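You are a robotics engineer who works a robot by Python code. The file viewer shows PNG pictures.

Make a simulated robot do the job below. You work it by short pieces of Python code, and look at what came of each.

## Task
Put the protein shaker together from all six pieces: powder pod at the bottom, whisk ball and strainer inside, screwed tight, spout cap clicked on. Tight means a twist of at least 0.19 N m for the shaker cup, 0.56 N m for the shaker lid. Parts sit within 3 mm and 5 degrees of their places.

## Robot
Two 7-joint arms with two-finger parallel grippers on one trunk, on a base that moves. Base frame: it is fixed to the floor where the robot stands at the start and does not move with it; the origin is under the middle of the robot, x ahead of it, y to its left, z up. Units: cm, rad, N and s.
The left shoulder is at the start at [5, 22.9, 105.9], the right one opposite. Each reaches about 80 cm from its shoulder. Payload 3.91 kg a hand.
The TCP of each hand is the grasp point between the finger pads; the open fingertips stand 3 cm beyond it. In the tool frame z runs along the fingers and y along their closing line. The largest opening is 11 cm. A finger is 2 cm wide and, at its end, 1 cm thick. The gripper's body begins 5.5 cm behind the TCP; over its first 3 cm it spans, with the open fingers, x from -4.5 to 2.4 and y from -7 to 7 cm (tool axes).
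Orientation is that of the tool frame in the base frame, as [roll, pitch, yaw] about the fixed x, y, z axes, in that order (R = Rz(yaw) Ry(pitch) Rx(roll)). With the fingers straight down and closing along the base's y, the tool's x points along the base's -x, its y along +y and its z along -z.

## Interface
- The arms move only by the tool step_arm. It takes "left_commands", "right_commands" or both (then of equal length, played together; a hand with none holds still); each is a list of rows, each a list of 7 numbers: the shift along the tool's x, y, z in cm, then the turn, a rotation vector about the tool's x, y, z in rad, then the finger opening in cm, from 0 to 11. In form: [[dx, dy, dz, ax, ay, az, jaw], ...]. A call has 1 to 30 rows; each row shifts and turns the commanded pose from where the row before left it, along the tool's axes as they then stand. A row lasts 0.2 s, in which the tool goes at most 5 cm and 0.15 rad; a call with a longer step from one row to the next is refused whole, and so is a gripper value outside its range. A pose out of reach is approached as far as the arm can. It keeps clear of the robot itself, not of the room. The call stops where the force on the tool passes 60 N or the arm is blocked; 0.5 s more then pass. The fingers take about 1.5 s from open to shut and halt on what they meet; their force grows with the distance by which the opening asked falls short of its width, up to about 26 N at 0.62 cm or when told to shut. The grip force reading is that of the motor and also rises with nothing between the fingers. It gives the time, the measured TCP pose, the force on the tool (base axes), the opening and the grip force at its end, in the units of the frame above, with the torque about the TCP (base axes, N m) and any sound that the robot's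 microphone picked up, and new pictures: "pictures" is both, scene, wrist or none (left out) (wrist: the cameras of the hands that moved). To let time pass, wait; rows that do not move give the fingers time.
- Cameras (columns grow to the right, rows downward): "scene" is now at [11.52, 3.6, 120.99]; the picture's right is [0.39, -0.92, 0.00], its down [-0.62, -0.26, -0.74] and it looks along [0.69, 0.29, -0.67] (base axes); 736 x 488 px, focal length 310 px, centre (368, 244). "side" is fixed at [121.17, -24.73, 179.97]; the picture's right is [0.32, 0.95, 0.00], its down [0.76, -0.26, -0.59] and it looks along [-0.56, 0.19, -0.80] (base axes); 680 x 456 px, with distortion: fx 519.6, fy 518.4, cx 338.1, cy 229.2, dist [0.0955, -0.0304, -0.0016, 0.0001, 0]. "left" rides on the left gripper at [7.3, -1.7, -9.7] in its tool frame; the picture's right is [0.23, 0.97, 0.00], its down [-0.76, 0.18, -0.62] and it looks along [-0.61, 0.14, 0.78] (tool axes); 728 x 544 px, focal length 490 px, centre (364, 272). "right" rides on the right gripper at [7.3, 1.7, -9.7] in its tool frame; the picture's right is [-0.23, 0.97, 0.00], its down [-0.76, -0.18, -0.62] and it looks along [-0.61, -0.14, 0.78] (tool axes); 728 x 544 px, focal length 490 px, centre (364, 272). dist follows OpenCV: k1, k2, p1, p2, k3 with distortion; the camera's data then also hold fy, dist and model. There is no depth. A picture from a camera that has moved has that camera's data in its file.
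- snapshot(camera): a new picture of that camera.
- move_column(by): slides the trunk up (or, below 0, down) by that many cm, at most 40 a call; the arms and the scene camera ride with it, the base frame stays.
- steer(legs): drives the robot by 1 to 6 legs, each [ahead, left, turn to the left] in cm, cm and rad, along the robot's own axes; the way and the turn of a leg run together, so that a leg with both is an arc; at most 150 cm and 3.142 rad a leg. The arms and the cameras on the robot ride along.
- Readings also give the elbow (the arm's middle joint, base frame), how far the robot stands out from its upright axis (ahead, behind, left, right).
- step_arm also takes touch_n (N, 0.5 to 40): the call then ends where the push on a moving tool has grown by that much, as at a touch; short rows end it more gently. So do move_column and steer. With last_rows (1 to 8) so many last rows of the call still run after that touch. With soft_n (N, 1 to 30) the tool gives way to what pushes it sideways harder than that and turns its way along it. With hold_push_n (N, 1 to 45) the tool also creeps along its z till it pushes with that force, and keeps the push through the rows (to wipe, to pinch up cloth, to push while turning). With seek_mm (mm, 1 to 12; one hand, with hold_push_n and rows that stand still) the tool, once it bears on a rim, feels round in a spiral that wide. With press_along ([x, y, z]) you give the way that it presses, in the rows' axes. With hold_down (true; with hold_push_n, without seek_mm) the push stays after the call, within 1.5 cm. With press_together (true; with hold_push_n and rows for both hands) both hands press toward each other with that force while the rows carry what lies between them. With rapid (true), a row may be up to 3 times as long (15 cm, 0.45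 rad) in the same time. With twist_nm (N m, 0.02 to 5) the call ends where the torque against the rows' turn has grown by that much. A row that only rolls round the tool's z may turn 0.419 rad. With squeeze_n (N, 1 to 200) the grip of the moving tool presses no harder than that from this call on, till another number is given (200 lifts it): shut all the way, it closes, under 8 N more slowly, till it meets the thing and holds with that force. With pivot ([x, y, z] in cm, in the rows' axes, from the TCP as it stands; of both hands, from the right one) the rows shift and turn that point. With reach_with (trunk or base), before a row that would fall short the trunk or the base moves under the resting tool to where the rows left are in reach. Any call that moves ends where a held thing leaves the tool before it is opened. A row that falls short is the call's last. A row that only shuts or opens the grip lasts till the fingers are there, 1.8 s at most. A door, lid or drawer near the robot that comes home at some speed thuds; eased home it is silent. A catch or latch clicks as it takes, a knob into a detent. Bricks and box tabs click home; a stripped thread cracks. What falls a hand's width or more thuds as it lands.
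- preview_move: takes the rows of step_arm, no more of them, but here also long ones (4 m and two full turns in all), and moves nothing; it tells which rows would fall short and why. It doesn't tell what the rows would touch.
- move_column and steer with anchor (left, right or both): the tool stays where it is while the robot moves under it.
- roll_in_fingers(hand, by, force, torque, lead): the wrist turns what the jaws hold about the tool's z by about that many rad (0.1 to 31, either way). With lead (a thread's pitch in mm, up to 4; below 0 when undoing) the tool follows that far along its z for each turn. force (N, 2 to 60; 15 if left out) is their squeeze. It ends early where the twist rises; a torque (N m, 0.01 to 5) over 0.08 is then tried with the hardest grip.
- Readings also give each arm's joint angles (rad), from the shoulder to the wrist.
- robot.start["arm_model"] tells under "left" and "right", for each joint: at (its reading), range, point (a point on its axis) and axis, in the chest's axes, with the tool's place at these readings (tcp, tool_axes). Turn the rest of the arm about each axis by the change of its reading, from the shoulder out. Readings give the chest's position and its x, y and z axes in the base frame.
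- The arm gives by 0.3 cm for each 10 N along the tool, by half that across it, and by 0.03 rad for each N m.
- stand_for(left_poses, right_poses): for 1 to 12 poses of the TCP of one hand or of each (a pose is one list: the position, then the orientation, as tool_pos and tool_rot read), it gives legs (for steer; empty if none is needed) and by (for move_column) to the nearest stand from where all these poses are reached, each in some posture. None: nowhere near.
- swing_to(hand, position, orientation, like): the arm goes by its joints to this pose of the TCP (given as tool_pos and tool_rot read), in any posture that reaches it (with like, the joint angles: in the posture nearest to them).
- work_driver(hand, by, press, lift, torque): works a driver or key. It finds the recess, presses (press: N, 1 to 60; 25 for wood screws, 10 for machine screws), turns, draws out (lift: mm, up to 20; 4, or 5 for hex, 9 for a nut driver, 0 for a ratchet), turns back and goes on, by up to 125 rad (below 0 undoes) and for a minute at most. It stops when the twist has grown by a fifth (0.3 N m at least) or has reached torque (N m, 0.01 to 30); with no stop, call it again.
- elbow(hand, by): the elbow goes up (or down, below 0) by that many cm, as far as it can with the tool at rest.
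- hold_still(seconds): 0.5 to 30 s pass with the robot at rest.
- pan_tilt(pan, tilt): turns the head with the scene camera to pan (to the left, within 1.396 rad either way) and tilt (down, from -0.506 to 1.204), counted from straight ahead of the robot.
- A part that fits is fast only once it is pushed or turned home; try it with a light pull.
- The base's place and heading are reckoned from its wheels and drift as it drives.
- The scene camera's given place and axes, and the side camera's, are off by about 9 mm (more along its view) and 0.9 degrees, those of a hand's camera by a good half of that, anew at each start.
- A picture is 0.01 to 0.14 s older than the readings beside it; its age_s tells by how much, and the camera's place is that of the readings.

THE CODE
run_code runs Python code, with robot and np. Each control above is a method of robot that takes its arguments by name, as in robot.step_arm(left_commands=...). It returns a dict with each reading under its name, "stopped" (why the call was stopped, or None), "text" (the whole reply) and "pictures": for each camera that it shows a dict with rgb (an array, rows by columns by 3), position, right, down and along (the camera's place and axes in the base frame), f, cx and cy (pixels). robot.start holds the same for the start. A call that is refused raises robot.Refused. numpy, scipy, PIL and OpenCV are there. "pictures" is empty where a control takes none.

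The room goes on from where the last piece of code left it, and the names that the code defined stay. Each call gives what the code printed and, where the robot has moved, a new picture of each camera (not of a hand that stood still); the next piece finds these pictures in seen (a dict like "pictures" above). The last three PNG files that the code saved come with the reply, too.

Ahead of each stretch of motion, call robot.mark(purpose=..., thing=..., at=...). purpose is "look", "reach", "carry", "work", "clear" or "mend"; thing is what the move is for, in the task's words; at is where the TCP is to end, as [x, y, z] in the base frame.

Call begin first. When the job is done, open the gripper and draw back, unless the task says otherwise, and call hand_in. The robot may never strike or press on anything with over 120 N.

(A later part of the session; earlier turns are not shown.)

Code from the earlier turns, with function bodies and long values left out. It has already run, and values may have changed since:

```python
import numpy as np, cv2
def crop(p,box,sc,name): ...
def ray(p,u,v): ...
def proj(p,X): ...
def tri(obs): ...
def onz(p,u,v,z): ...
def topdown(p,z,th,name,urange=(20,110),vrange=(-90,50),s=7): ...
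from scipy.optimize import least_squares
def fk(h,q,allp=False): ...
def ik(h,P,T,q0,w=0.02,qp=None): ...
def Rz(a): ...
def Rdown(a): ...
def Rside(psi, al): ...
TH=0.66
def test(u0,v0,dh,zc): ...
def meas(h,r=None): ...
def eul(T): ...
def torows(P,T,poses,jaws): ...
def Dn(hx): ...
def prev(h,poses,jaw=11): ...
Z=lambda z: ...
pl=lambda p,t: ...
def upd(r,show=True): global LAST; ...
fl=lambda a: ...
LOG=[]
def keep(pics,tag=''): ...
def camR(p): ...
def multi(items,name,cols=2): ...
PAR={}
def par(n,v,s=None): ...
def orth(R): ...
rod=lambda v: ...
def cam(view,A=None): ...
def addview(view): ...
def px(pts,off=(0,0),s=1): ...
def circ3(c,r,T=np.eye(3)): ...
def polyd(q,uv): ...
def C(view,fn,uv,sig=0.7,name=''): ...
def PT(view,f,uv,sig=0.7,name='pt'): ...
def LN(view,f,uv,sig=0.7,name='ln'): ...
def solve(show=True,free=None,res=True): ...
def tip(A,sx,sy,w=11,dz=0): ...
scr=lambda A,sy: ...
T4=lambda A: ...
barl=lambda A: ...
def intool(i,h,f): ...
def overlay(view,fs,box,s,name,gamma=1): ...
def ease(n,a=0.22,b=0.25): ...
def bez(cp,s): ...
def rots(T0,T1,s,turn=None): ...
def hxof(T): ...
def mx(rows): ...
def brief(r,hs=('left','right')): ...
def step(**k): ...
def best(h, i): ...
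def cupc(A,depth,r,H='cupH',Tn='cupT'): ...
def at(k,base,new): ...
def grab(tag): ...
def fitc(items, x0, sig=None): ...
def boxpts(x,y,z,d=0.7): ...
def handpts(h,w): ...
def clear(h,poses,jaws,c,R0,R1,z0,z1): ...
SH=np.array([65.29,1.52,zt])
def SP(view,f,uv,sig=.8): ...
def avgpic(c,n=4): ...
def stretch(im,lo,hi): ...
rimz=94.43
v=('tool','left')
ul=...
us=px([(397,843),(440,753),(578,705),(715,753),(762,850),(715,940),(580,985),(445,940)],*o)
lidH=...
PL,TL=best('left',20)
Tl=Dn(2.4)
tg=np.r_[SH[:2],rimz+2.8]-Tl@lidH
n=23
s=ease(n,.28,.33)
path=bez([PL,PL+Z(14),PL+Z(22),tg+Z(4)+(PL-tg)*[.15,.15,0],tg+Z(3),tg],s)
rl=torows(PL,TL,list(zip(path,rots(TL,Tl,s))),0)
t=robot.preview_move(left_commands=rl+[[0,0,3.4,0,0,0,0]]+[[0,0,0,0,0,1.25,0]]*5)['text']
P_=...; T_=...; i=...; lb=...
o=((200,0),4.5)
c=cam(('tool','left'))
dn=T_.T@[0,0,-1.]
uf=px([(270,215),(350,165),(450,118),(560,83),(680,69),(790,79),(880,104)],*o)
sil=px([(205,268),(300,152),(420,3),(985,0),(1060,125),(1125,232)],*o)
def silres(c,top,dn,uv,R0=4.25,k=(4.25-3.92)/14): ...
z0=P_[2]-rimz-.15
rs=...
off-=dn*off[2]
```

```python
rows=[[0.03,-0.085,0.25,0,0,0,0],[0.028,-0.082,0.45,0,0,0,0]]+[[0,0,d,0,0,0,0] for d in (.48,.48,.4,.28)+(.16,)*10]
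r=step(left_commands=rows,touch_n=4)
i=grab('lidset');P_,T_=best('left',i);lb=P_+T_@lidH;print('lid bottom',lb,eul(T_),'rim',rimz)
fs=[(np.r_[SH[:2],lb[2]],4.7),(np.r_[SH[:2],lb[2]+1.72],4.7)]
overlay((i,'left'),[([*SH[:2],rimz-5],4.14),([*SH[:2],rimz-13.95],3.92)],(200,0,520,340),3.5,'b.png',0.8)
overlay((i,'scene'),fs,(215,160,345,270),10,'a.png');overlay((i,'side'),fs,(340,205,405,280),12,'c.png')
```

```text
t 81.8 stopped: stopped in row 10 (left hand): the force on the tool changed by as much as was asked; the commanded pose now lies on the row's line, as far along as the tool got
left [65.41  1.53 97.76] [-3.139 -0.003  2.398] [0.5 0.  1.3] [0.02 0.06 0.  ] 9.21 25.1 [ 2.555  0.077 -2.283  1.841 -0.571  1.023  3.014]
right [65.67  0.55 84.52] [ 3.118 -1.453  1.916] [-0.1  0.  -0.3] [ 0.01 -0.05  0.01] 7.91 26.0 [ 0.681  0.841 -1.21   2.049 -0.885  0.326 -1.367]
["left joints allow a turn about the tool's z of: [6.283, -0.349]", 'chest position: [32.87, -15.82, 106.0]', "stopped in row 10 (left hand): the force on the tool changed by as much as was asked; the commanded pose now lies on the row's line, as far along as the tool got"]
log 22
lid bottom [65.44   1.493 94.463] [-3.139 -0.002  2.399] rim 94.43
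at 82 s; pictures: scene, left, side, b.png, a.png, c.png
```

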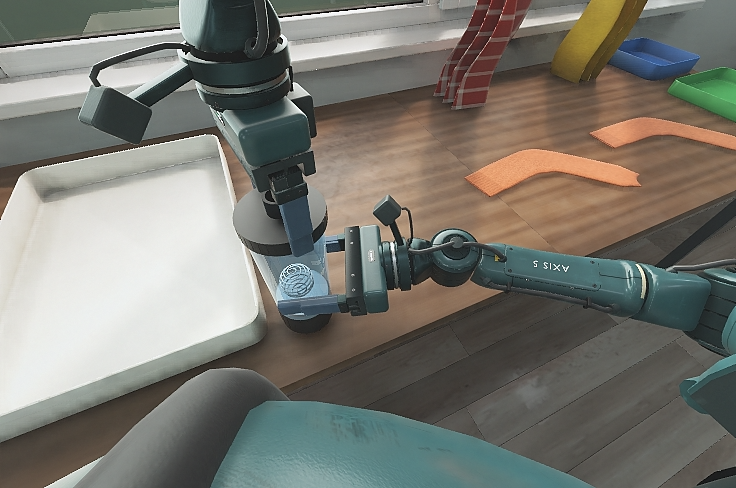

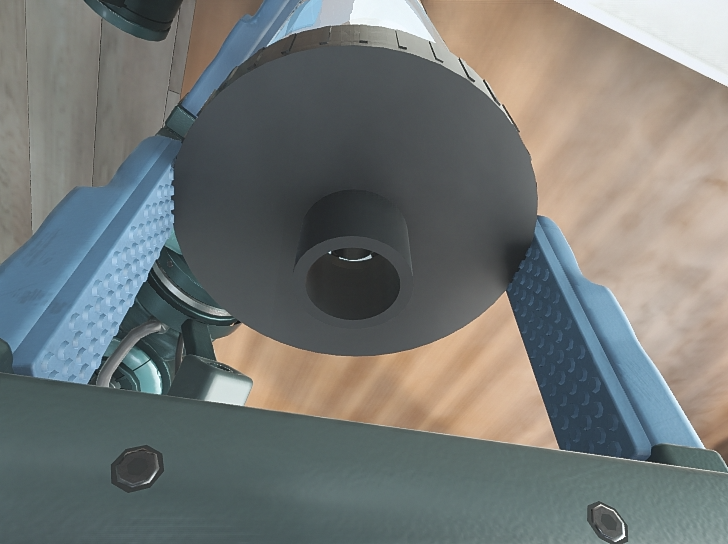

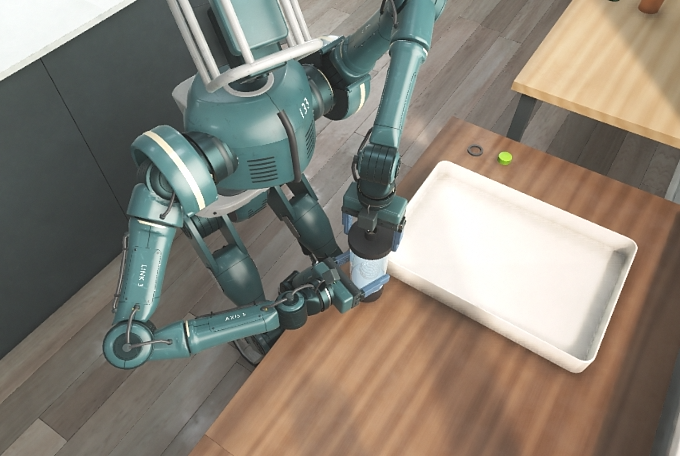

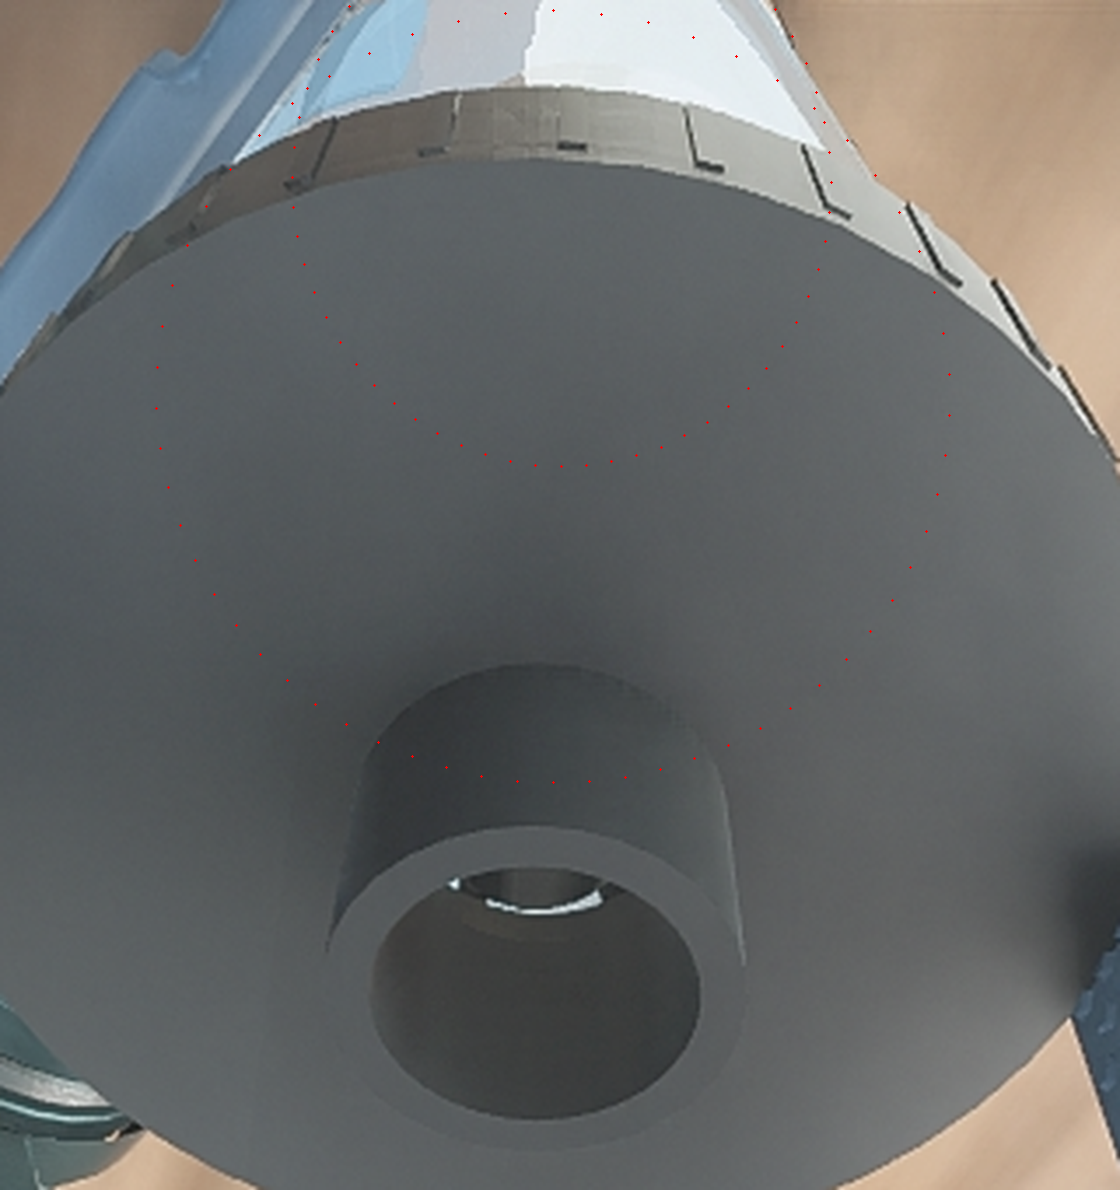

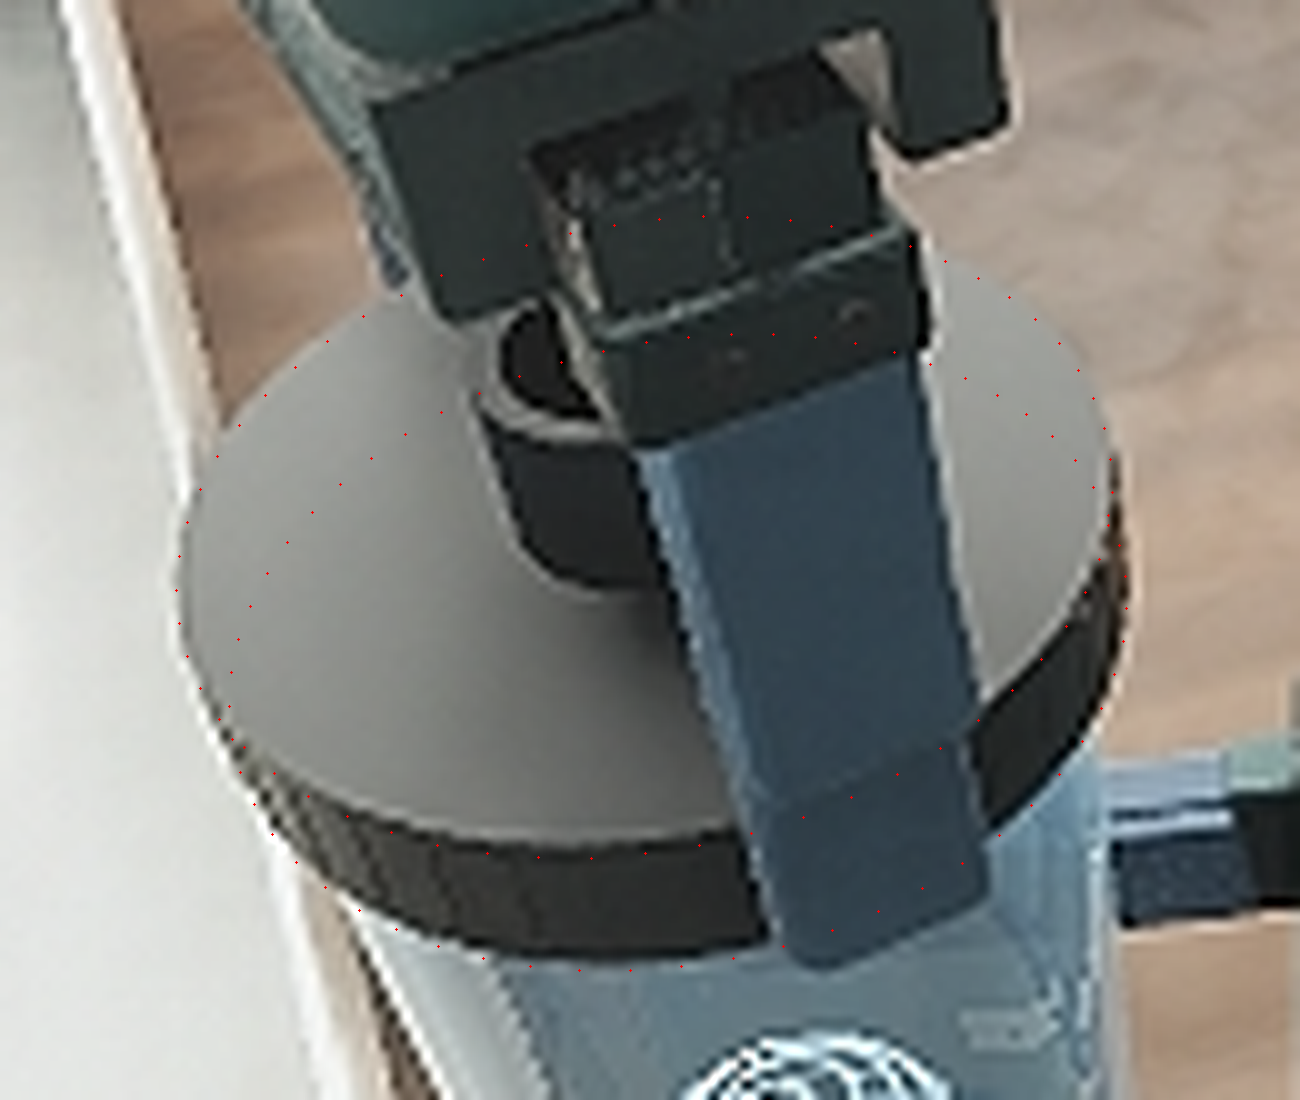

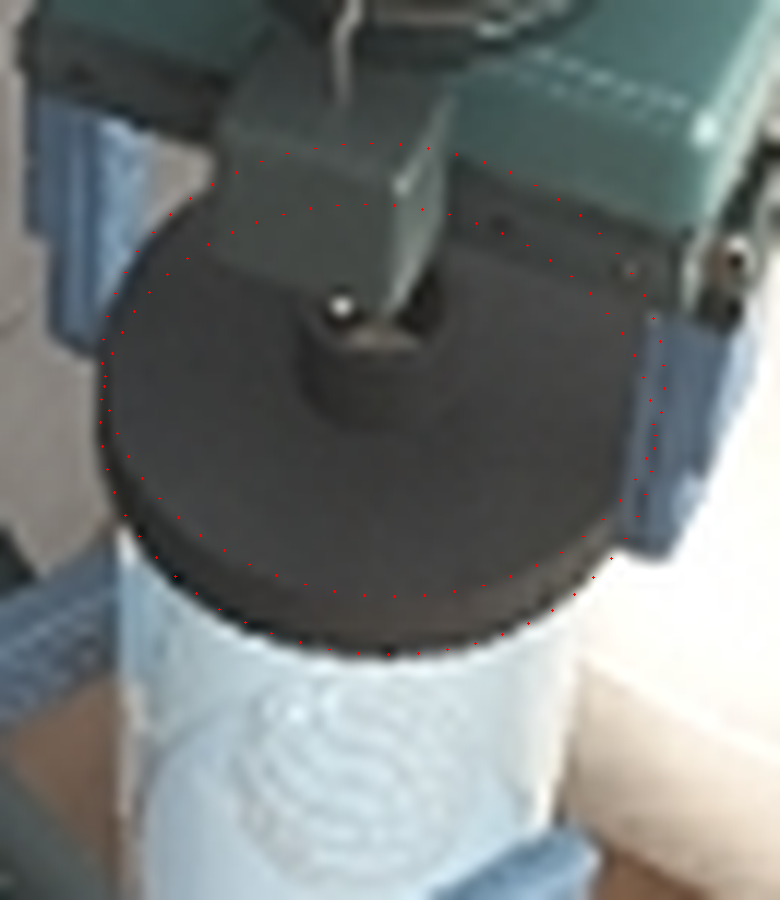

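```python
robot.mark(purpose='work',thing='shaker lid',at=fl(P_-Z(0.5)))
r=step(left_commands=[[0,0,0,0,0,a,0] for a in [0,.04,.08,.12,.16]+[.2]*16],hold_push_n=6,twist_nm=0.35)
i=grab('lid1');P_,T_=best('left',i);lb=P_+T_@lidH;print('lid bottom',lb,eul(T_),'rim',rimz)
gm=lambda im,g:np.clip((im/255.)**g*255,0,255).astype(np.uint8)
multi([(gm(LOG[k]['pics']['left']['rgb'],.6),(300,230,410,300),7) for k in (22,i)],'b.png')
multi([(LOG[k]['pics']['scene'],(220,170,340,275),6) for k in (22,i)],'a.png')
multi([(LOG[k]['pics']['right'],(0,0,728,440),1) for k in (22,i)],'c.png')
```

```text
t 86.6 stopped: None
left [65.4   1.47 97.08] [ 3.139  0.004 -1.198] [-3.  -0.6  4.1] [0.01 0.13 0.05] 9.21 25.7 [ 1.997  0.318 -1.7    1.848 -1.176  1.477 -0.171]
right [65.71  0.58 84.51] [ 3.127 -1.451  1.907] [2.  1.8 0. ] [-0.01  0.06 -0.07] 7.91 25.2 [ 0.684  0.841 -1.213  2.049 -0.887  0.323 -1.363]
["left joints allow a turn about the tool's z of: [2.793, -4.014]", 'chest position: [32.85, -15.82, 106.0]']
log 23
lid bottom [65.365  1.465 93.789] [ 3.139  0.005 -1.199] rim 94.43
at 87 s; pictures: scene, left, side, b.png, a.png, c.png
```

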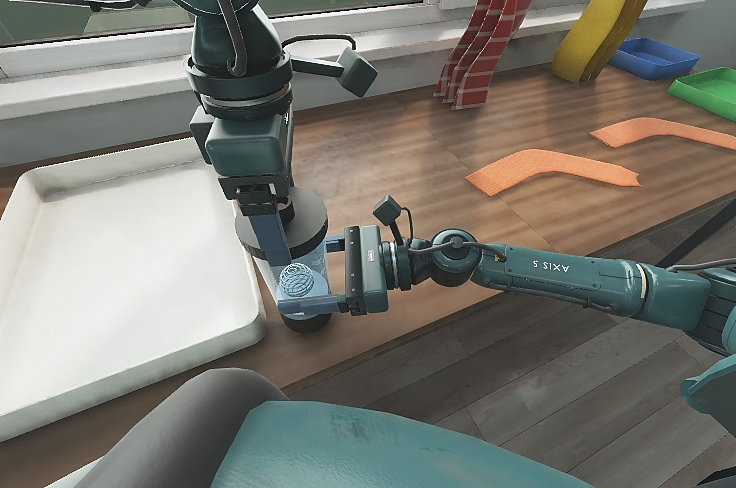

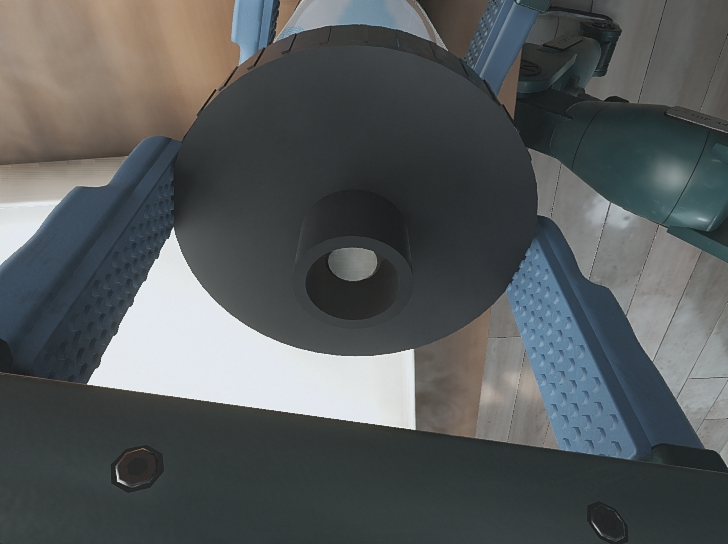

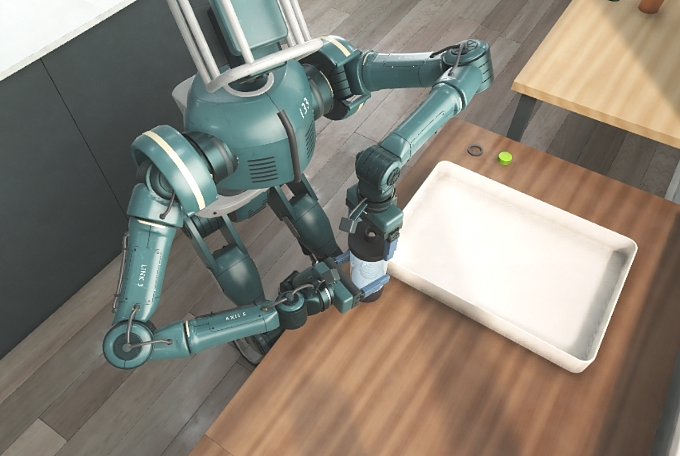

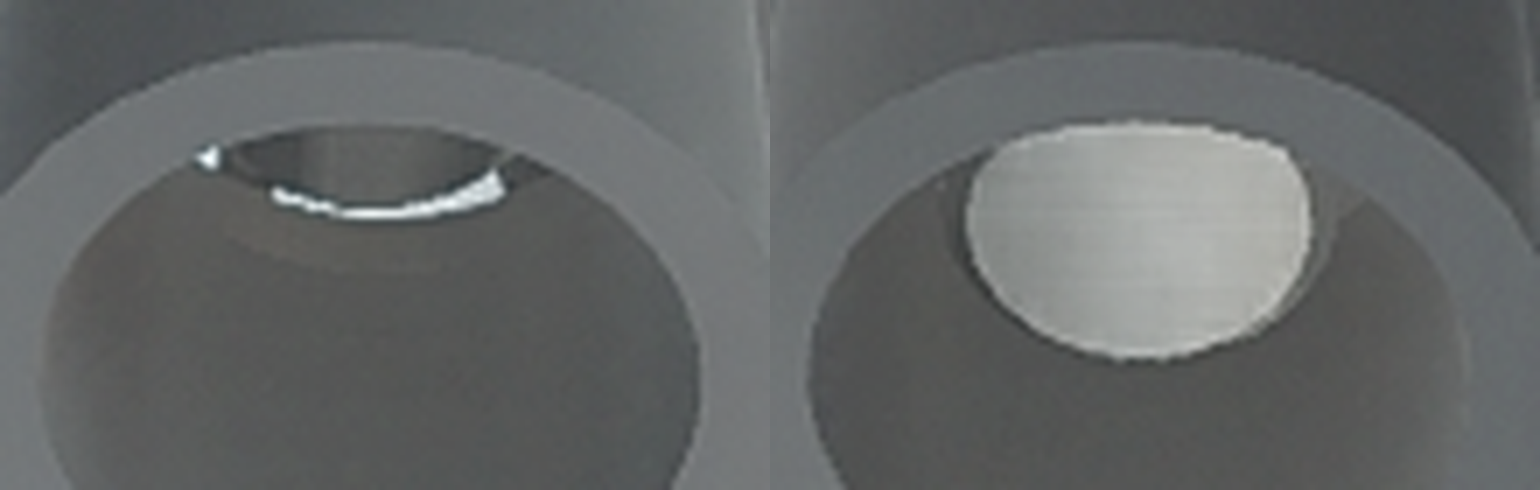

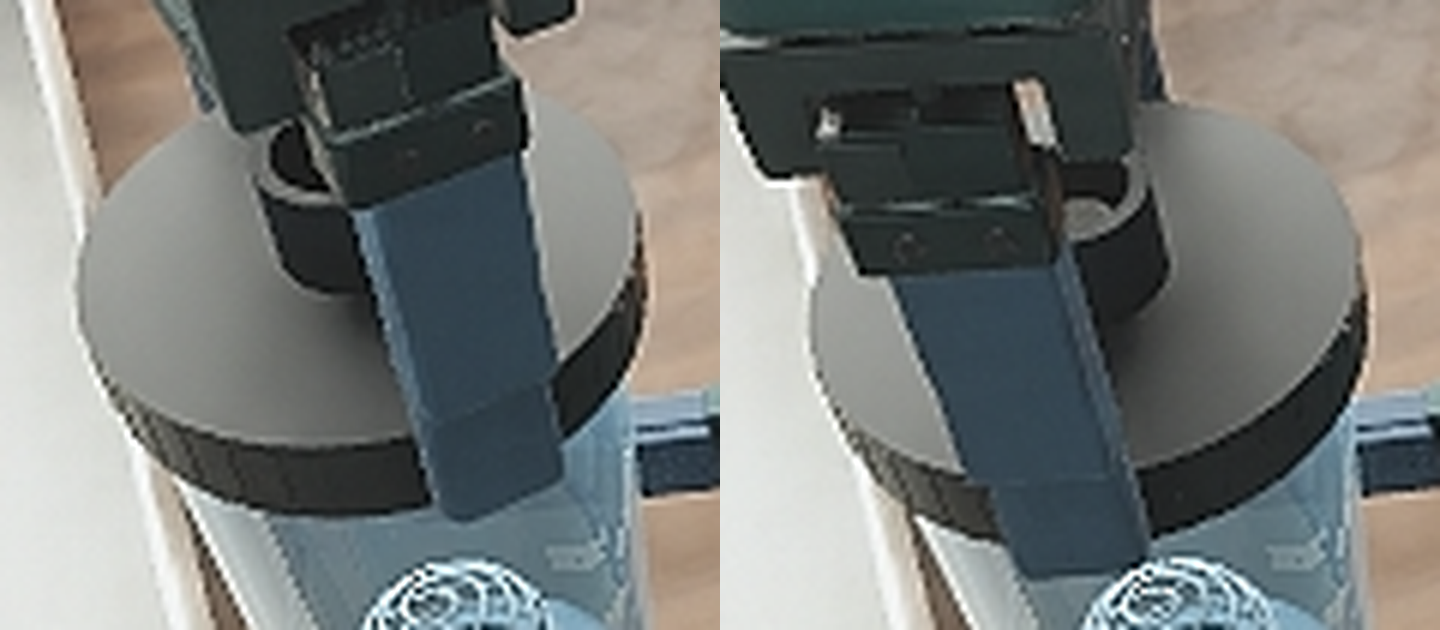

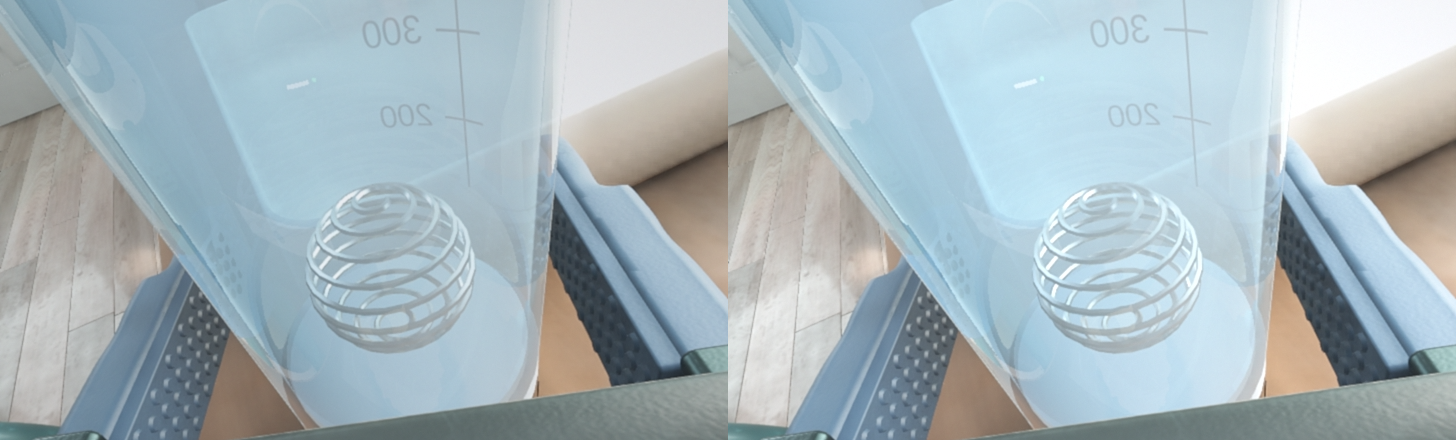

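```python
r=step(left_commands=[[0,0,0,0,0,a,0] for a in [.06]+[.115]*22],hold_push_n=5,twist_nm=0.55)
i=grab('lid2');P_,T_=best('left',i);lb=P_+T_@lidH;print('lid bottom',lb,eul(T_),'rim',rimz)
multi([(gm(LOG[k]['pics']['left']['rgb'],.6),(300,230,410,310),7) for k in (23,i)],'b.png')
```

```text
t 91.7 stopped: None
left [65.48  1.49 96.82] [-3.141  0.     2.492] [-2.6 -0.6  4.6] [-0.06  0.05  0.09] 9.21 26.1 [ 1.745  0.321 -1.436  1.854 -1.356  1.705 -2.688]
right [65.71  0.56 84.51] [ 3.128 -1.452  1.904] [2.1 1.2 0. ] [ 0.01  0.04 -0.09] 7.91 25.1 [ 0.682  0.841 -1.213  2.049 -0.887  0.323 -1.363]
["left joints allow a turn about the tool's z of: [0.349, -6.283]", 'chest position: [32.85, -15.82, 106.0]']
log 24
lid bottom [65.397  1.521 93.45 ] [-3.141 -0.     2.493] rim 94.43
at 92 s; pictures: scene, left, side, b.png
```

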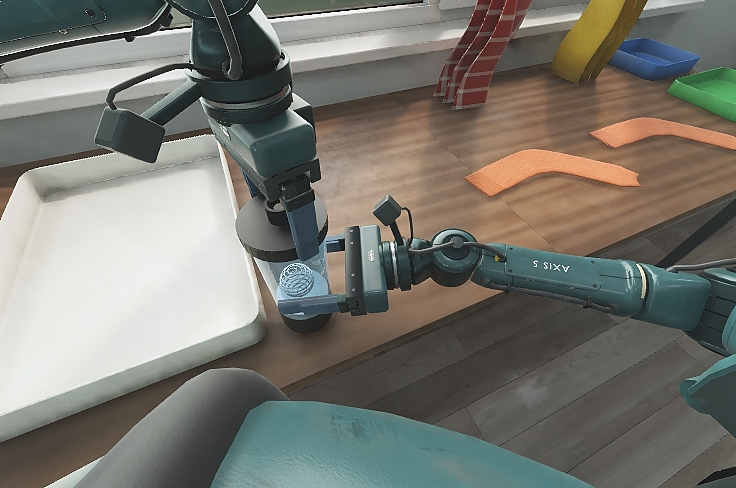

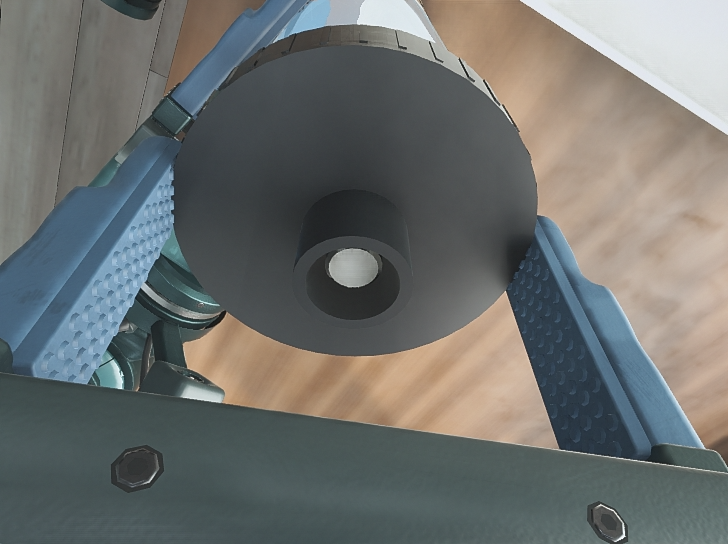

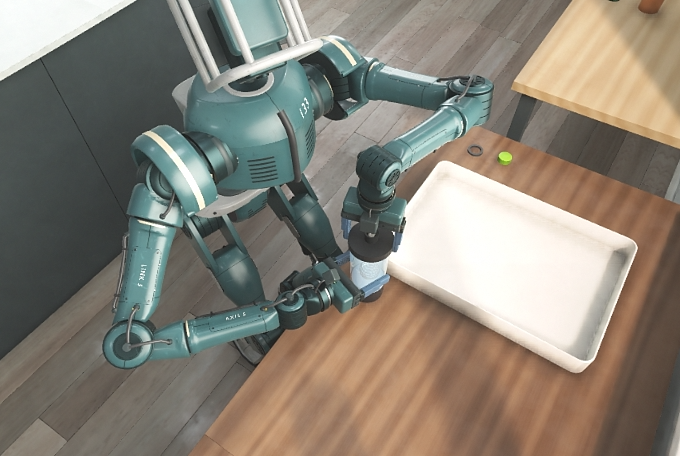

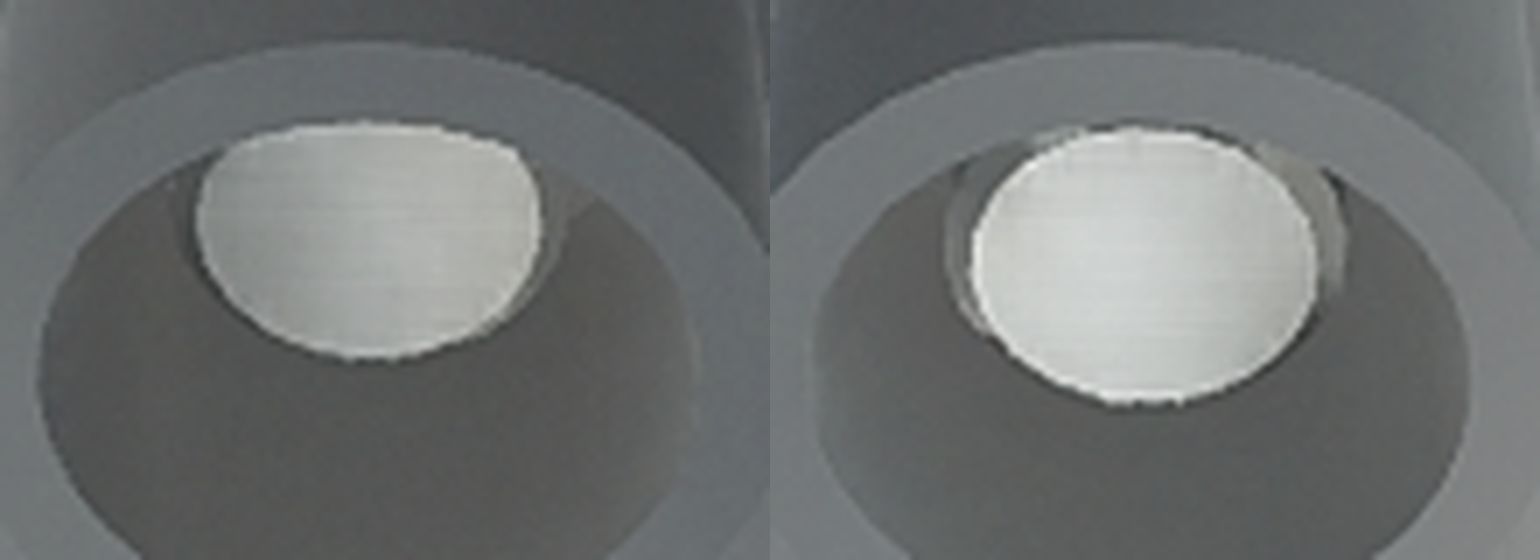

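```python
d=T_.T@np.array([-0.07,-0.01,0.15])
rows=[[0,0,0,0,0,0,10.5]]+[[*fl(d),0,0,-0.14,10.5]]+[[0,0,0,0,0,-a,10.5] for a in [.3]+[.41]*6+[.28,.14]]+[[0]*7]
r=step(left_commands=rows)
r=step(left_commands=[[0,0,0,0,0,a,0] for a in [.05]+[.1]*29],hold_push_n=5,twist_nm=0.5)
i=grab('lid3');P_,T_=best('left',i);lb=P_+T_@lidH;print('lid bottom',lb,eul(T_),'rim',rimz)
multi([(gm(LOG[k]['pics']['left']['rgb'],.6),(300,230,410,330),7) for k in (24,i)],'b.png')
```

```text
t 95.6 stopped: None
left [65.38  1.49 96.79] [-3.14   0.001 -0.468] [ 0.1 -0.2 -0.2] [-0.01  0.02  0.04] 9.34 25.3 [ 2.     0.318 -1.71   1.855 -1.178  1.464  0.56 ]
right [65.68  0.54 84.51] [ 3.109 -1.451  1.926] [-0.8  0.6 -0.7] [-0.05 -0.12 -0.05] 7.91 25.5 [ 0.682  0.841 -1.213  2.049 -0.887  0.325 -1.367]
["left joints allow a turn about the tool's z of: [3.665, -3.142]", 'chest position: [32.82, -15.72, 106.05]']
t 102.2 stopped: None
left [65.25  1.46 96.52] [ 3.14  -0.002  2.869] [-3.   0.3  6.2] [0.01 0.11 0.09] 9.34 25.9 [ 1.728  0.319 -1.429  1.861 -1.37   1.71  -2.307]
right [65.7   0.53 84.51] [ 3.124 -1.454  1.91 ] [ 1.6 -0.1 -0.4] [-0.1   0.08 -0.1 ] 7.91 25.5 [ 0.679  0.841 -1.21   2.049 -0.885  0.325 -1.368]
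["left joints allow a turn about the tool's z of: [0.698, -6.109]", 'chest position: [32.79, -15.73, 106.05]']
log 25
lid bottom [65.252  1.467 93.211] [ 3.14  -0.001  2.868] rim 94.43
at 102 s; pictures: scene, left, side, b.png
```

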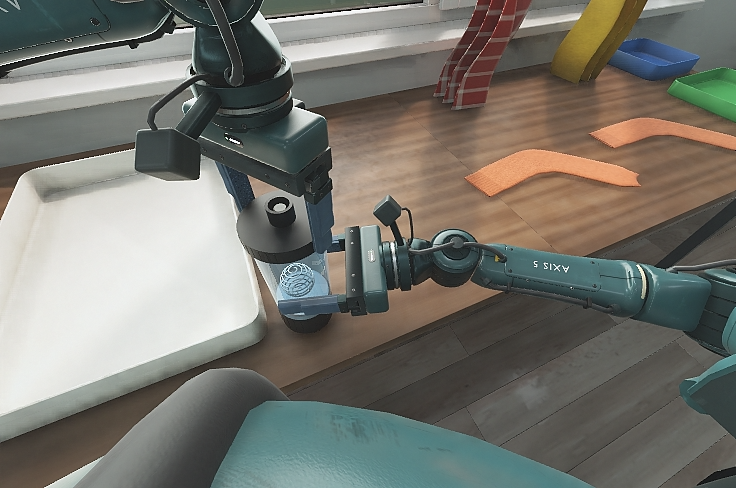

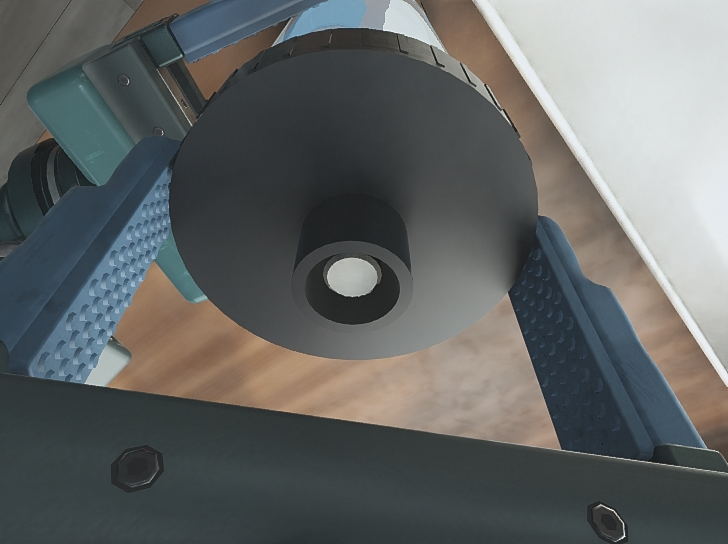

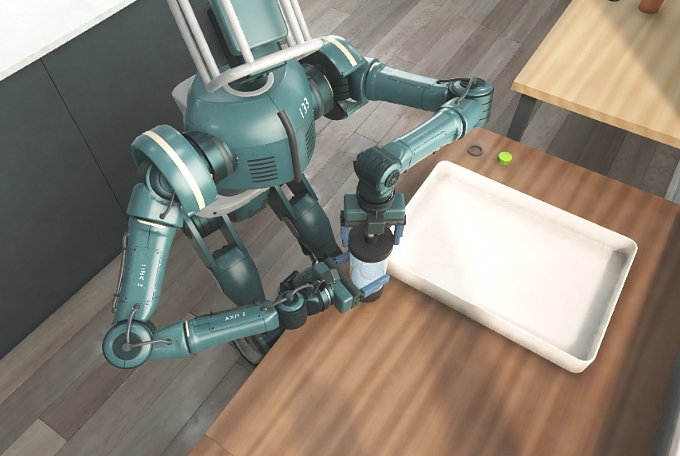

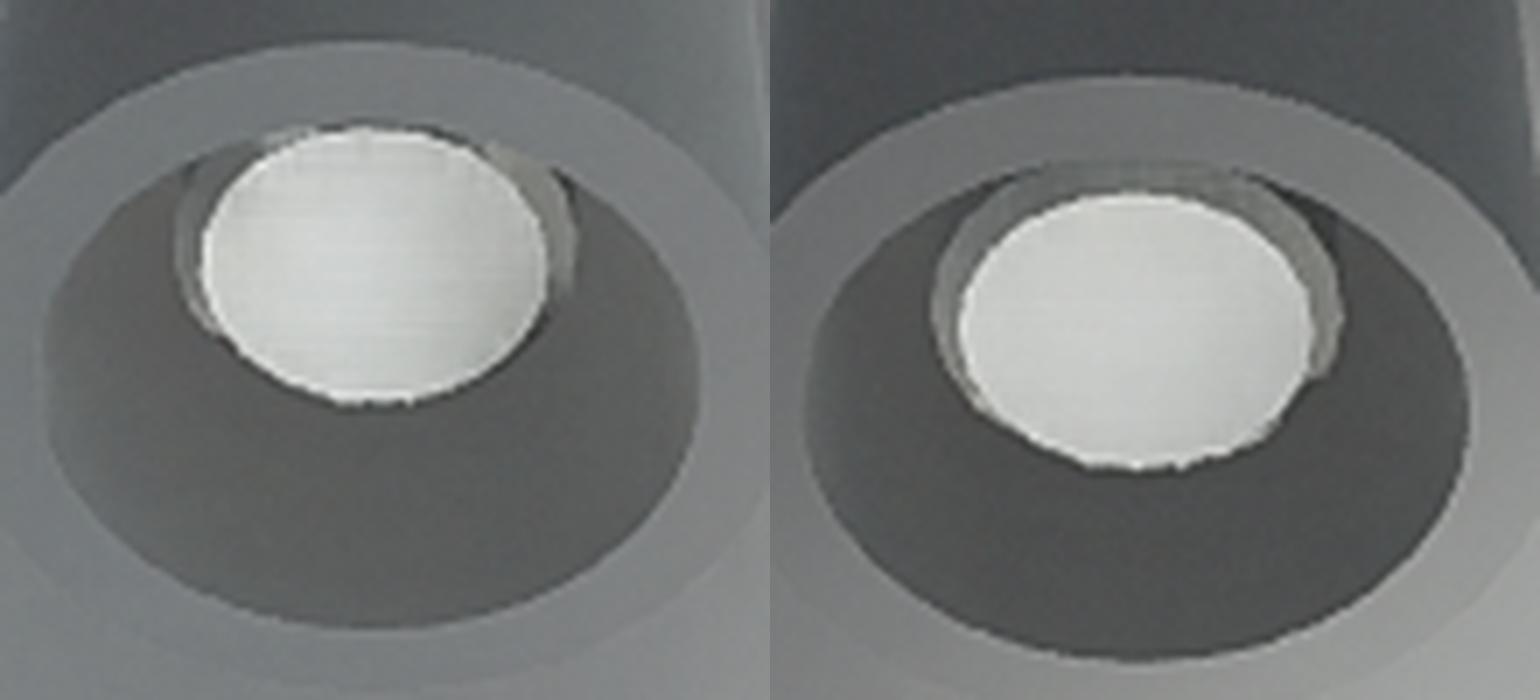

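```python
r=step(left_commands=[[0,0,0,0,0,a,0] for a in [.06]+[.1]*5],hold_push_n=5,twist_nm=0.45)
if r['stopped'] is None:
    P_,T_=meas('left');d=T_.T@np.array([-0.03,0.0,0.17])
    rows=[[0,0,0,0,0,0,10.5]]+[[*fl(d),0,0,-0.14,10.5]]+[[0,0,0,0,0,-a,10.5] for a in [.3]+[.41]*6+[.28,.14]]+[[0]*7]
    r=step(left_commands=rows)
    r=step(left_commands=[[0,0,0,0,0,a,0] for a in [.05]+[.1]*29],hold_push_n=5,twist_nm=0.5)
i=grab('lid4');P_,T_=best('left',i);lb=P_+T_@lidH;print('lid bottom',lb,eul(T_),'rim',rimz)
multi([(gm(LOG[k]['pics']['left']['rgb'],.6),(300,230,410,330),7) for k in (25,i)],'b.png')
```

```text
t 103.9 stopped: None
left [65.28  1.48 96.49] [ 3.141 -0.002  2.321] [-0.2  2.7  6.2] [0.   0.07 0.48] 9.34 26.5 [ 1.693  0.314 -1.393  1.861 -1.396  1.745 -2.848]
right [65.71  0.52 84.51] [ 3.107 -1.454  1.913] [0.5 0.  0.3] [ 0.06 -0.05 -0.47] 7.91 25.2 [ 0.679  0.845 -1.215  2.056 -0.892  0.307 -1.363]
["left joints allow a turn about the tool's z of: [0.175, -6.283]", 'chest position: [32.8, -15.72, 106.06]']
t 107.7 stopped: None
left [65.43  1.51 96.47] [ 3.141  0.002 -0.655] [ 0.7  1.2 -0.1] [-0.04  0.03  0.07] 9.29 25.9 [ 1.906  0.326 -1.621  1.861 -1.25   1.539  0.407]
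right [65.68  0.55 84.51] [ 3.108 -1.454  1.924] [ 0.4 -0.1 -0.3] [ 0.08 -0.08 -0.06] 7.91 25.6 [ 0.681  0.841 -1.211  2.049 -0.887  0.325 -1.368]
["left joints allow a turn about the tool's z of: [3.491, -3.316]", 'chest position: [32.82, -15.72, 106.09]']
t 108.7 stopped: stopped in row 3 (left hand): the torque grew by the amount asked; the commanded pose is now the measured one
left [65.28  1.73 96.6 ] [-3.137  0.005 -0.7  ] [-1.4  2.7  1.4] [ 0.    0.04 -0.29] 9.29 25.4 [ 1.899  0.328 -1.614  1.862 -1.257  1.55   0.365]
right [65.65  0.46 84.5 ] [ 3.118 -1.456  1.907] [ 0.9 -3.5 -0.2] [0.2  0.09 0.28] 7.83 24.4 [ 0.675  0.845 -1.21   2.054 -0.888  0.312 -1.367]
["left joints allow a turn about the tool's z of: [3.316, -3.491]", 'chest position: [32.82, -15.72, 106.08]', 'stopped in row 3 (left hand): the torque grew by the amount asked; the commanded pose is now the measured one']
log 26
lid bottom [65.322  1.623 93.196] [-3.137  0.006 -0.701] rim 94.43
at 109 s; pictures: scene, left, side, b.png
```

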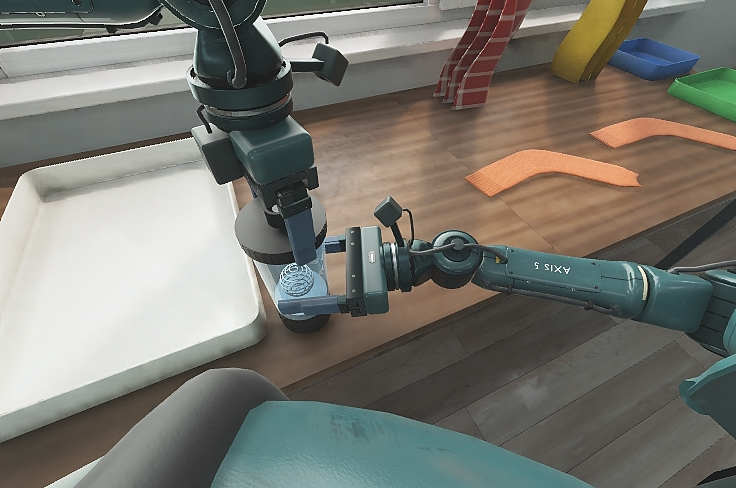

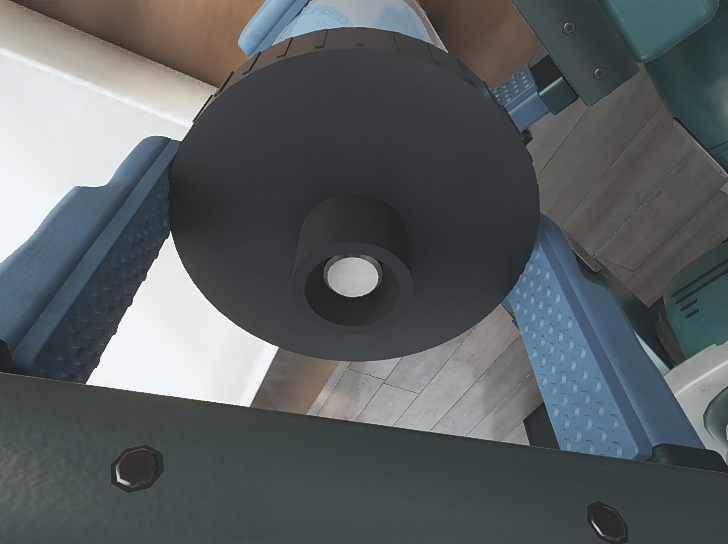

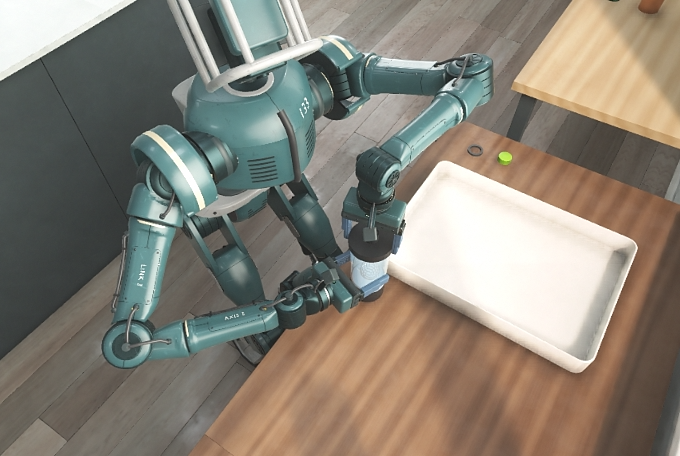

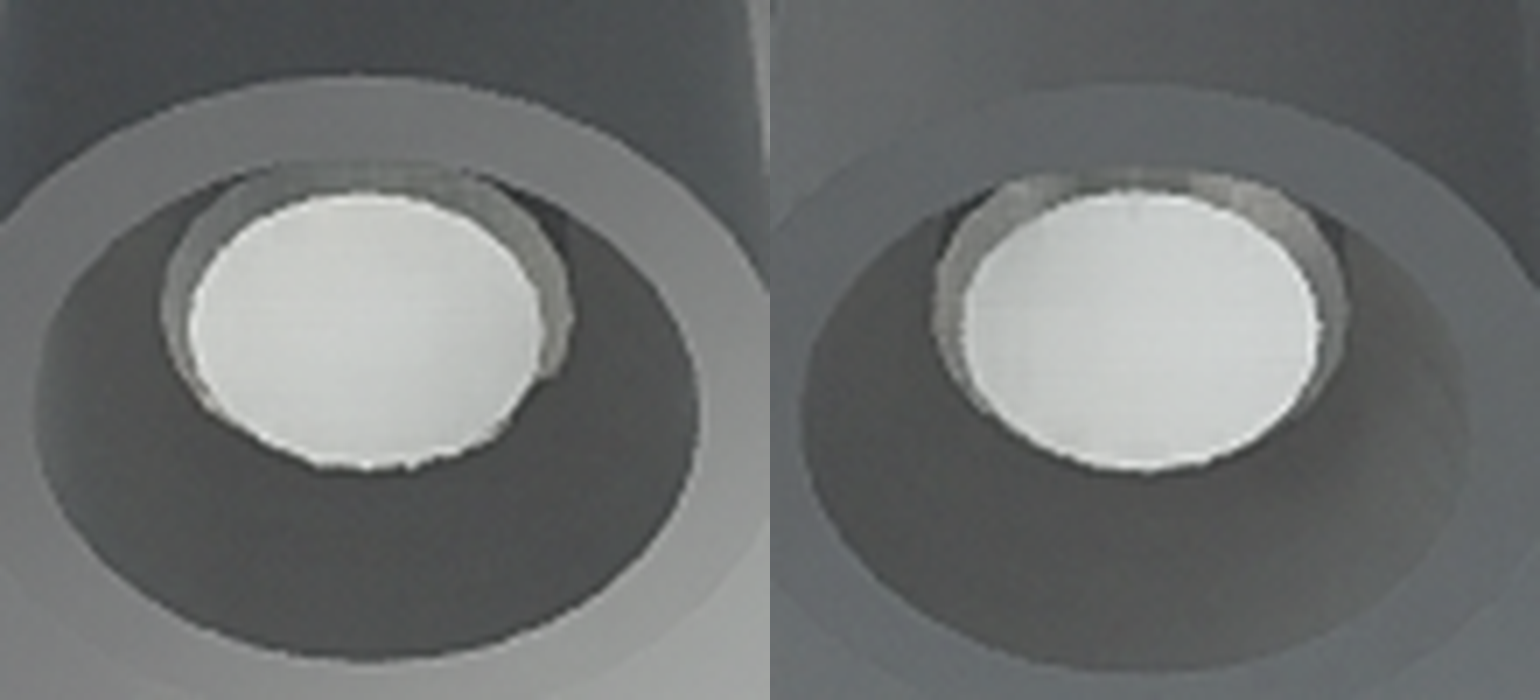

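```python
r=step(left_commands=[[0,0,0.01,0,0,0.024,0]]*5+[[0]*7]*2)
i=grab('lid5')
multi([(LOG[k]['pics']['right'],(200,0,600,440),1.2) for k in (25,26,i)],'c.png',3)
multi([(gm(LOG[k]['pics']['left']['rgb'],.6),(170,10,550,150),3.5) for k in (26,i)],'b.png',1)
```

```text
t 110.2 stopped: None
left [65.33  1.75 96.6 ] [-3.137  0.004 -0.787] [0.8 3.7 0.9] [ 0.2  -0.02  0.67] 9.29 25.6 [ 1.89   0.328 -1.606  1.862 -1.265  1.557  0.281]
right [65.64  0.41 84.44] [ 3.094 -1.454  1.9  ] [ 0.5 -3.4  1. ] [ 0.    0.03 -0.71] 7.83 23.9 [ 0.682  0.853 -1.232  2.072 -0.908  0.264 -1.349]
["left joints allow a turn about the tool's z of: [3.316, -3.491]", 'chest position: [32.81, -15.72, 106.09]']
log 27
at 110 s; pictures: scene, left, side, c.png, b.png
```

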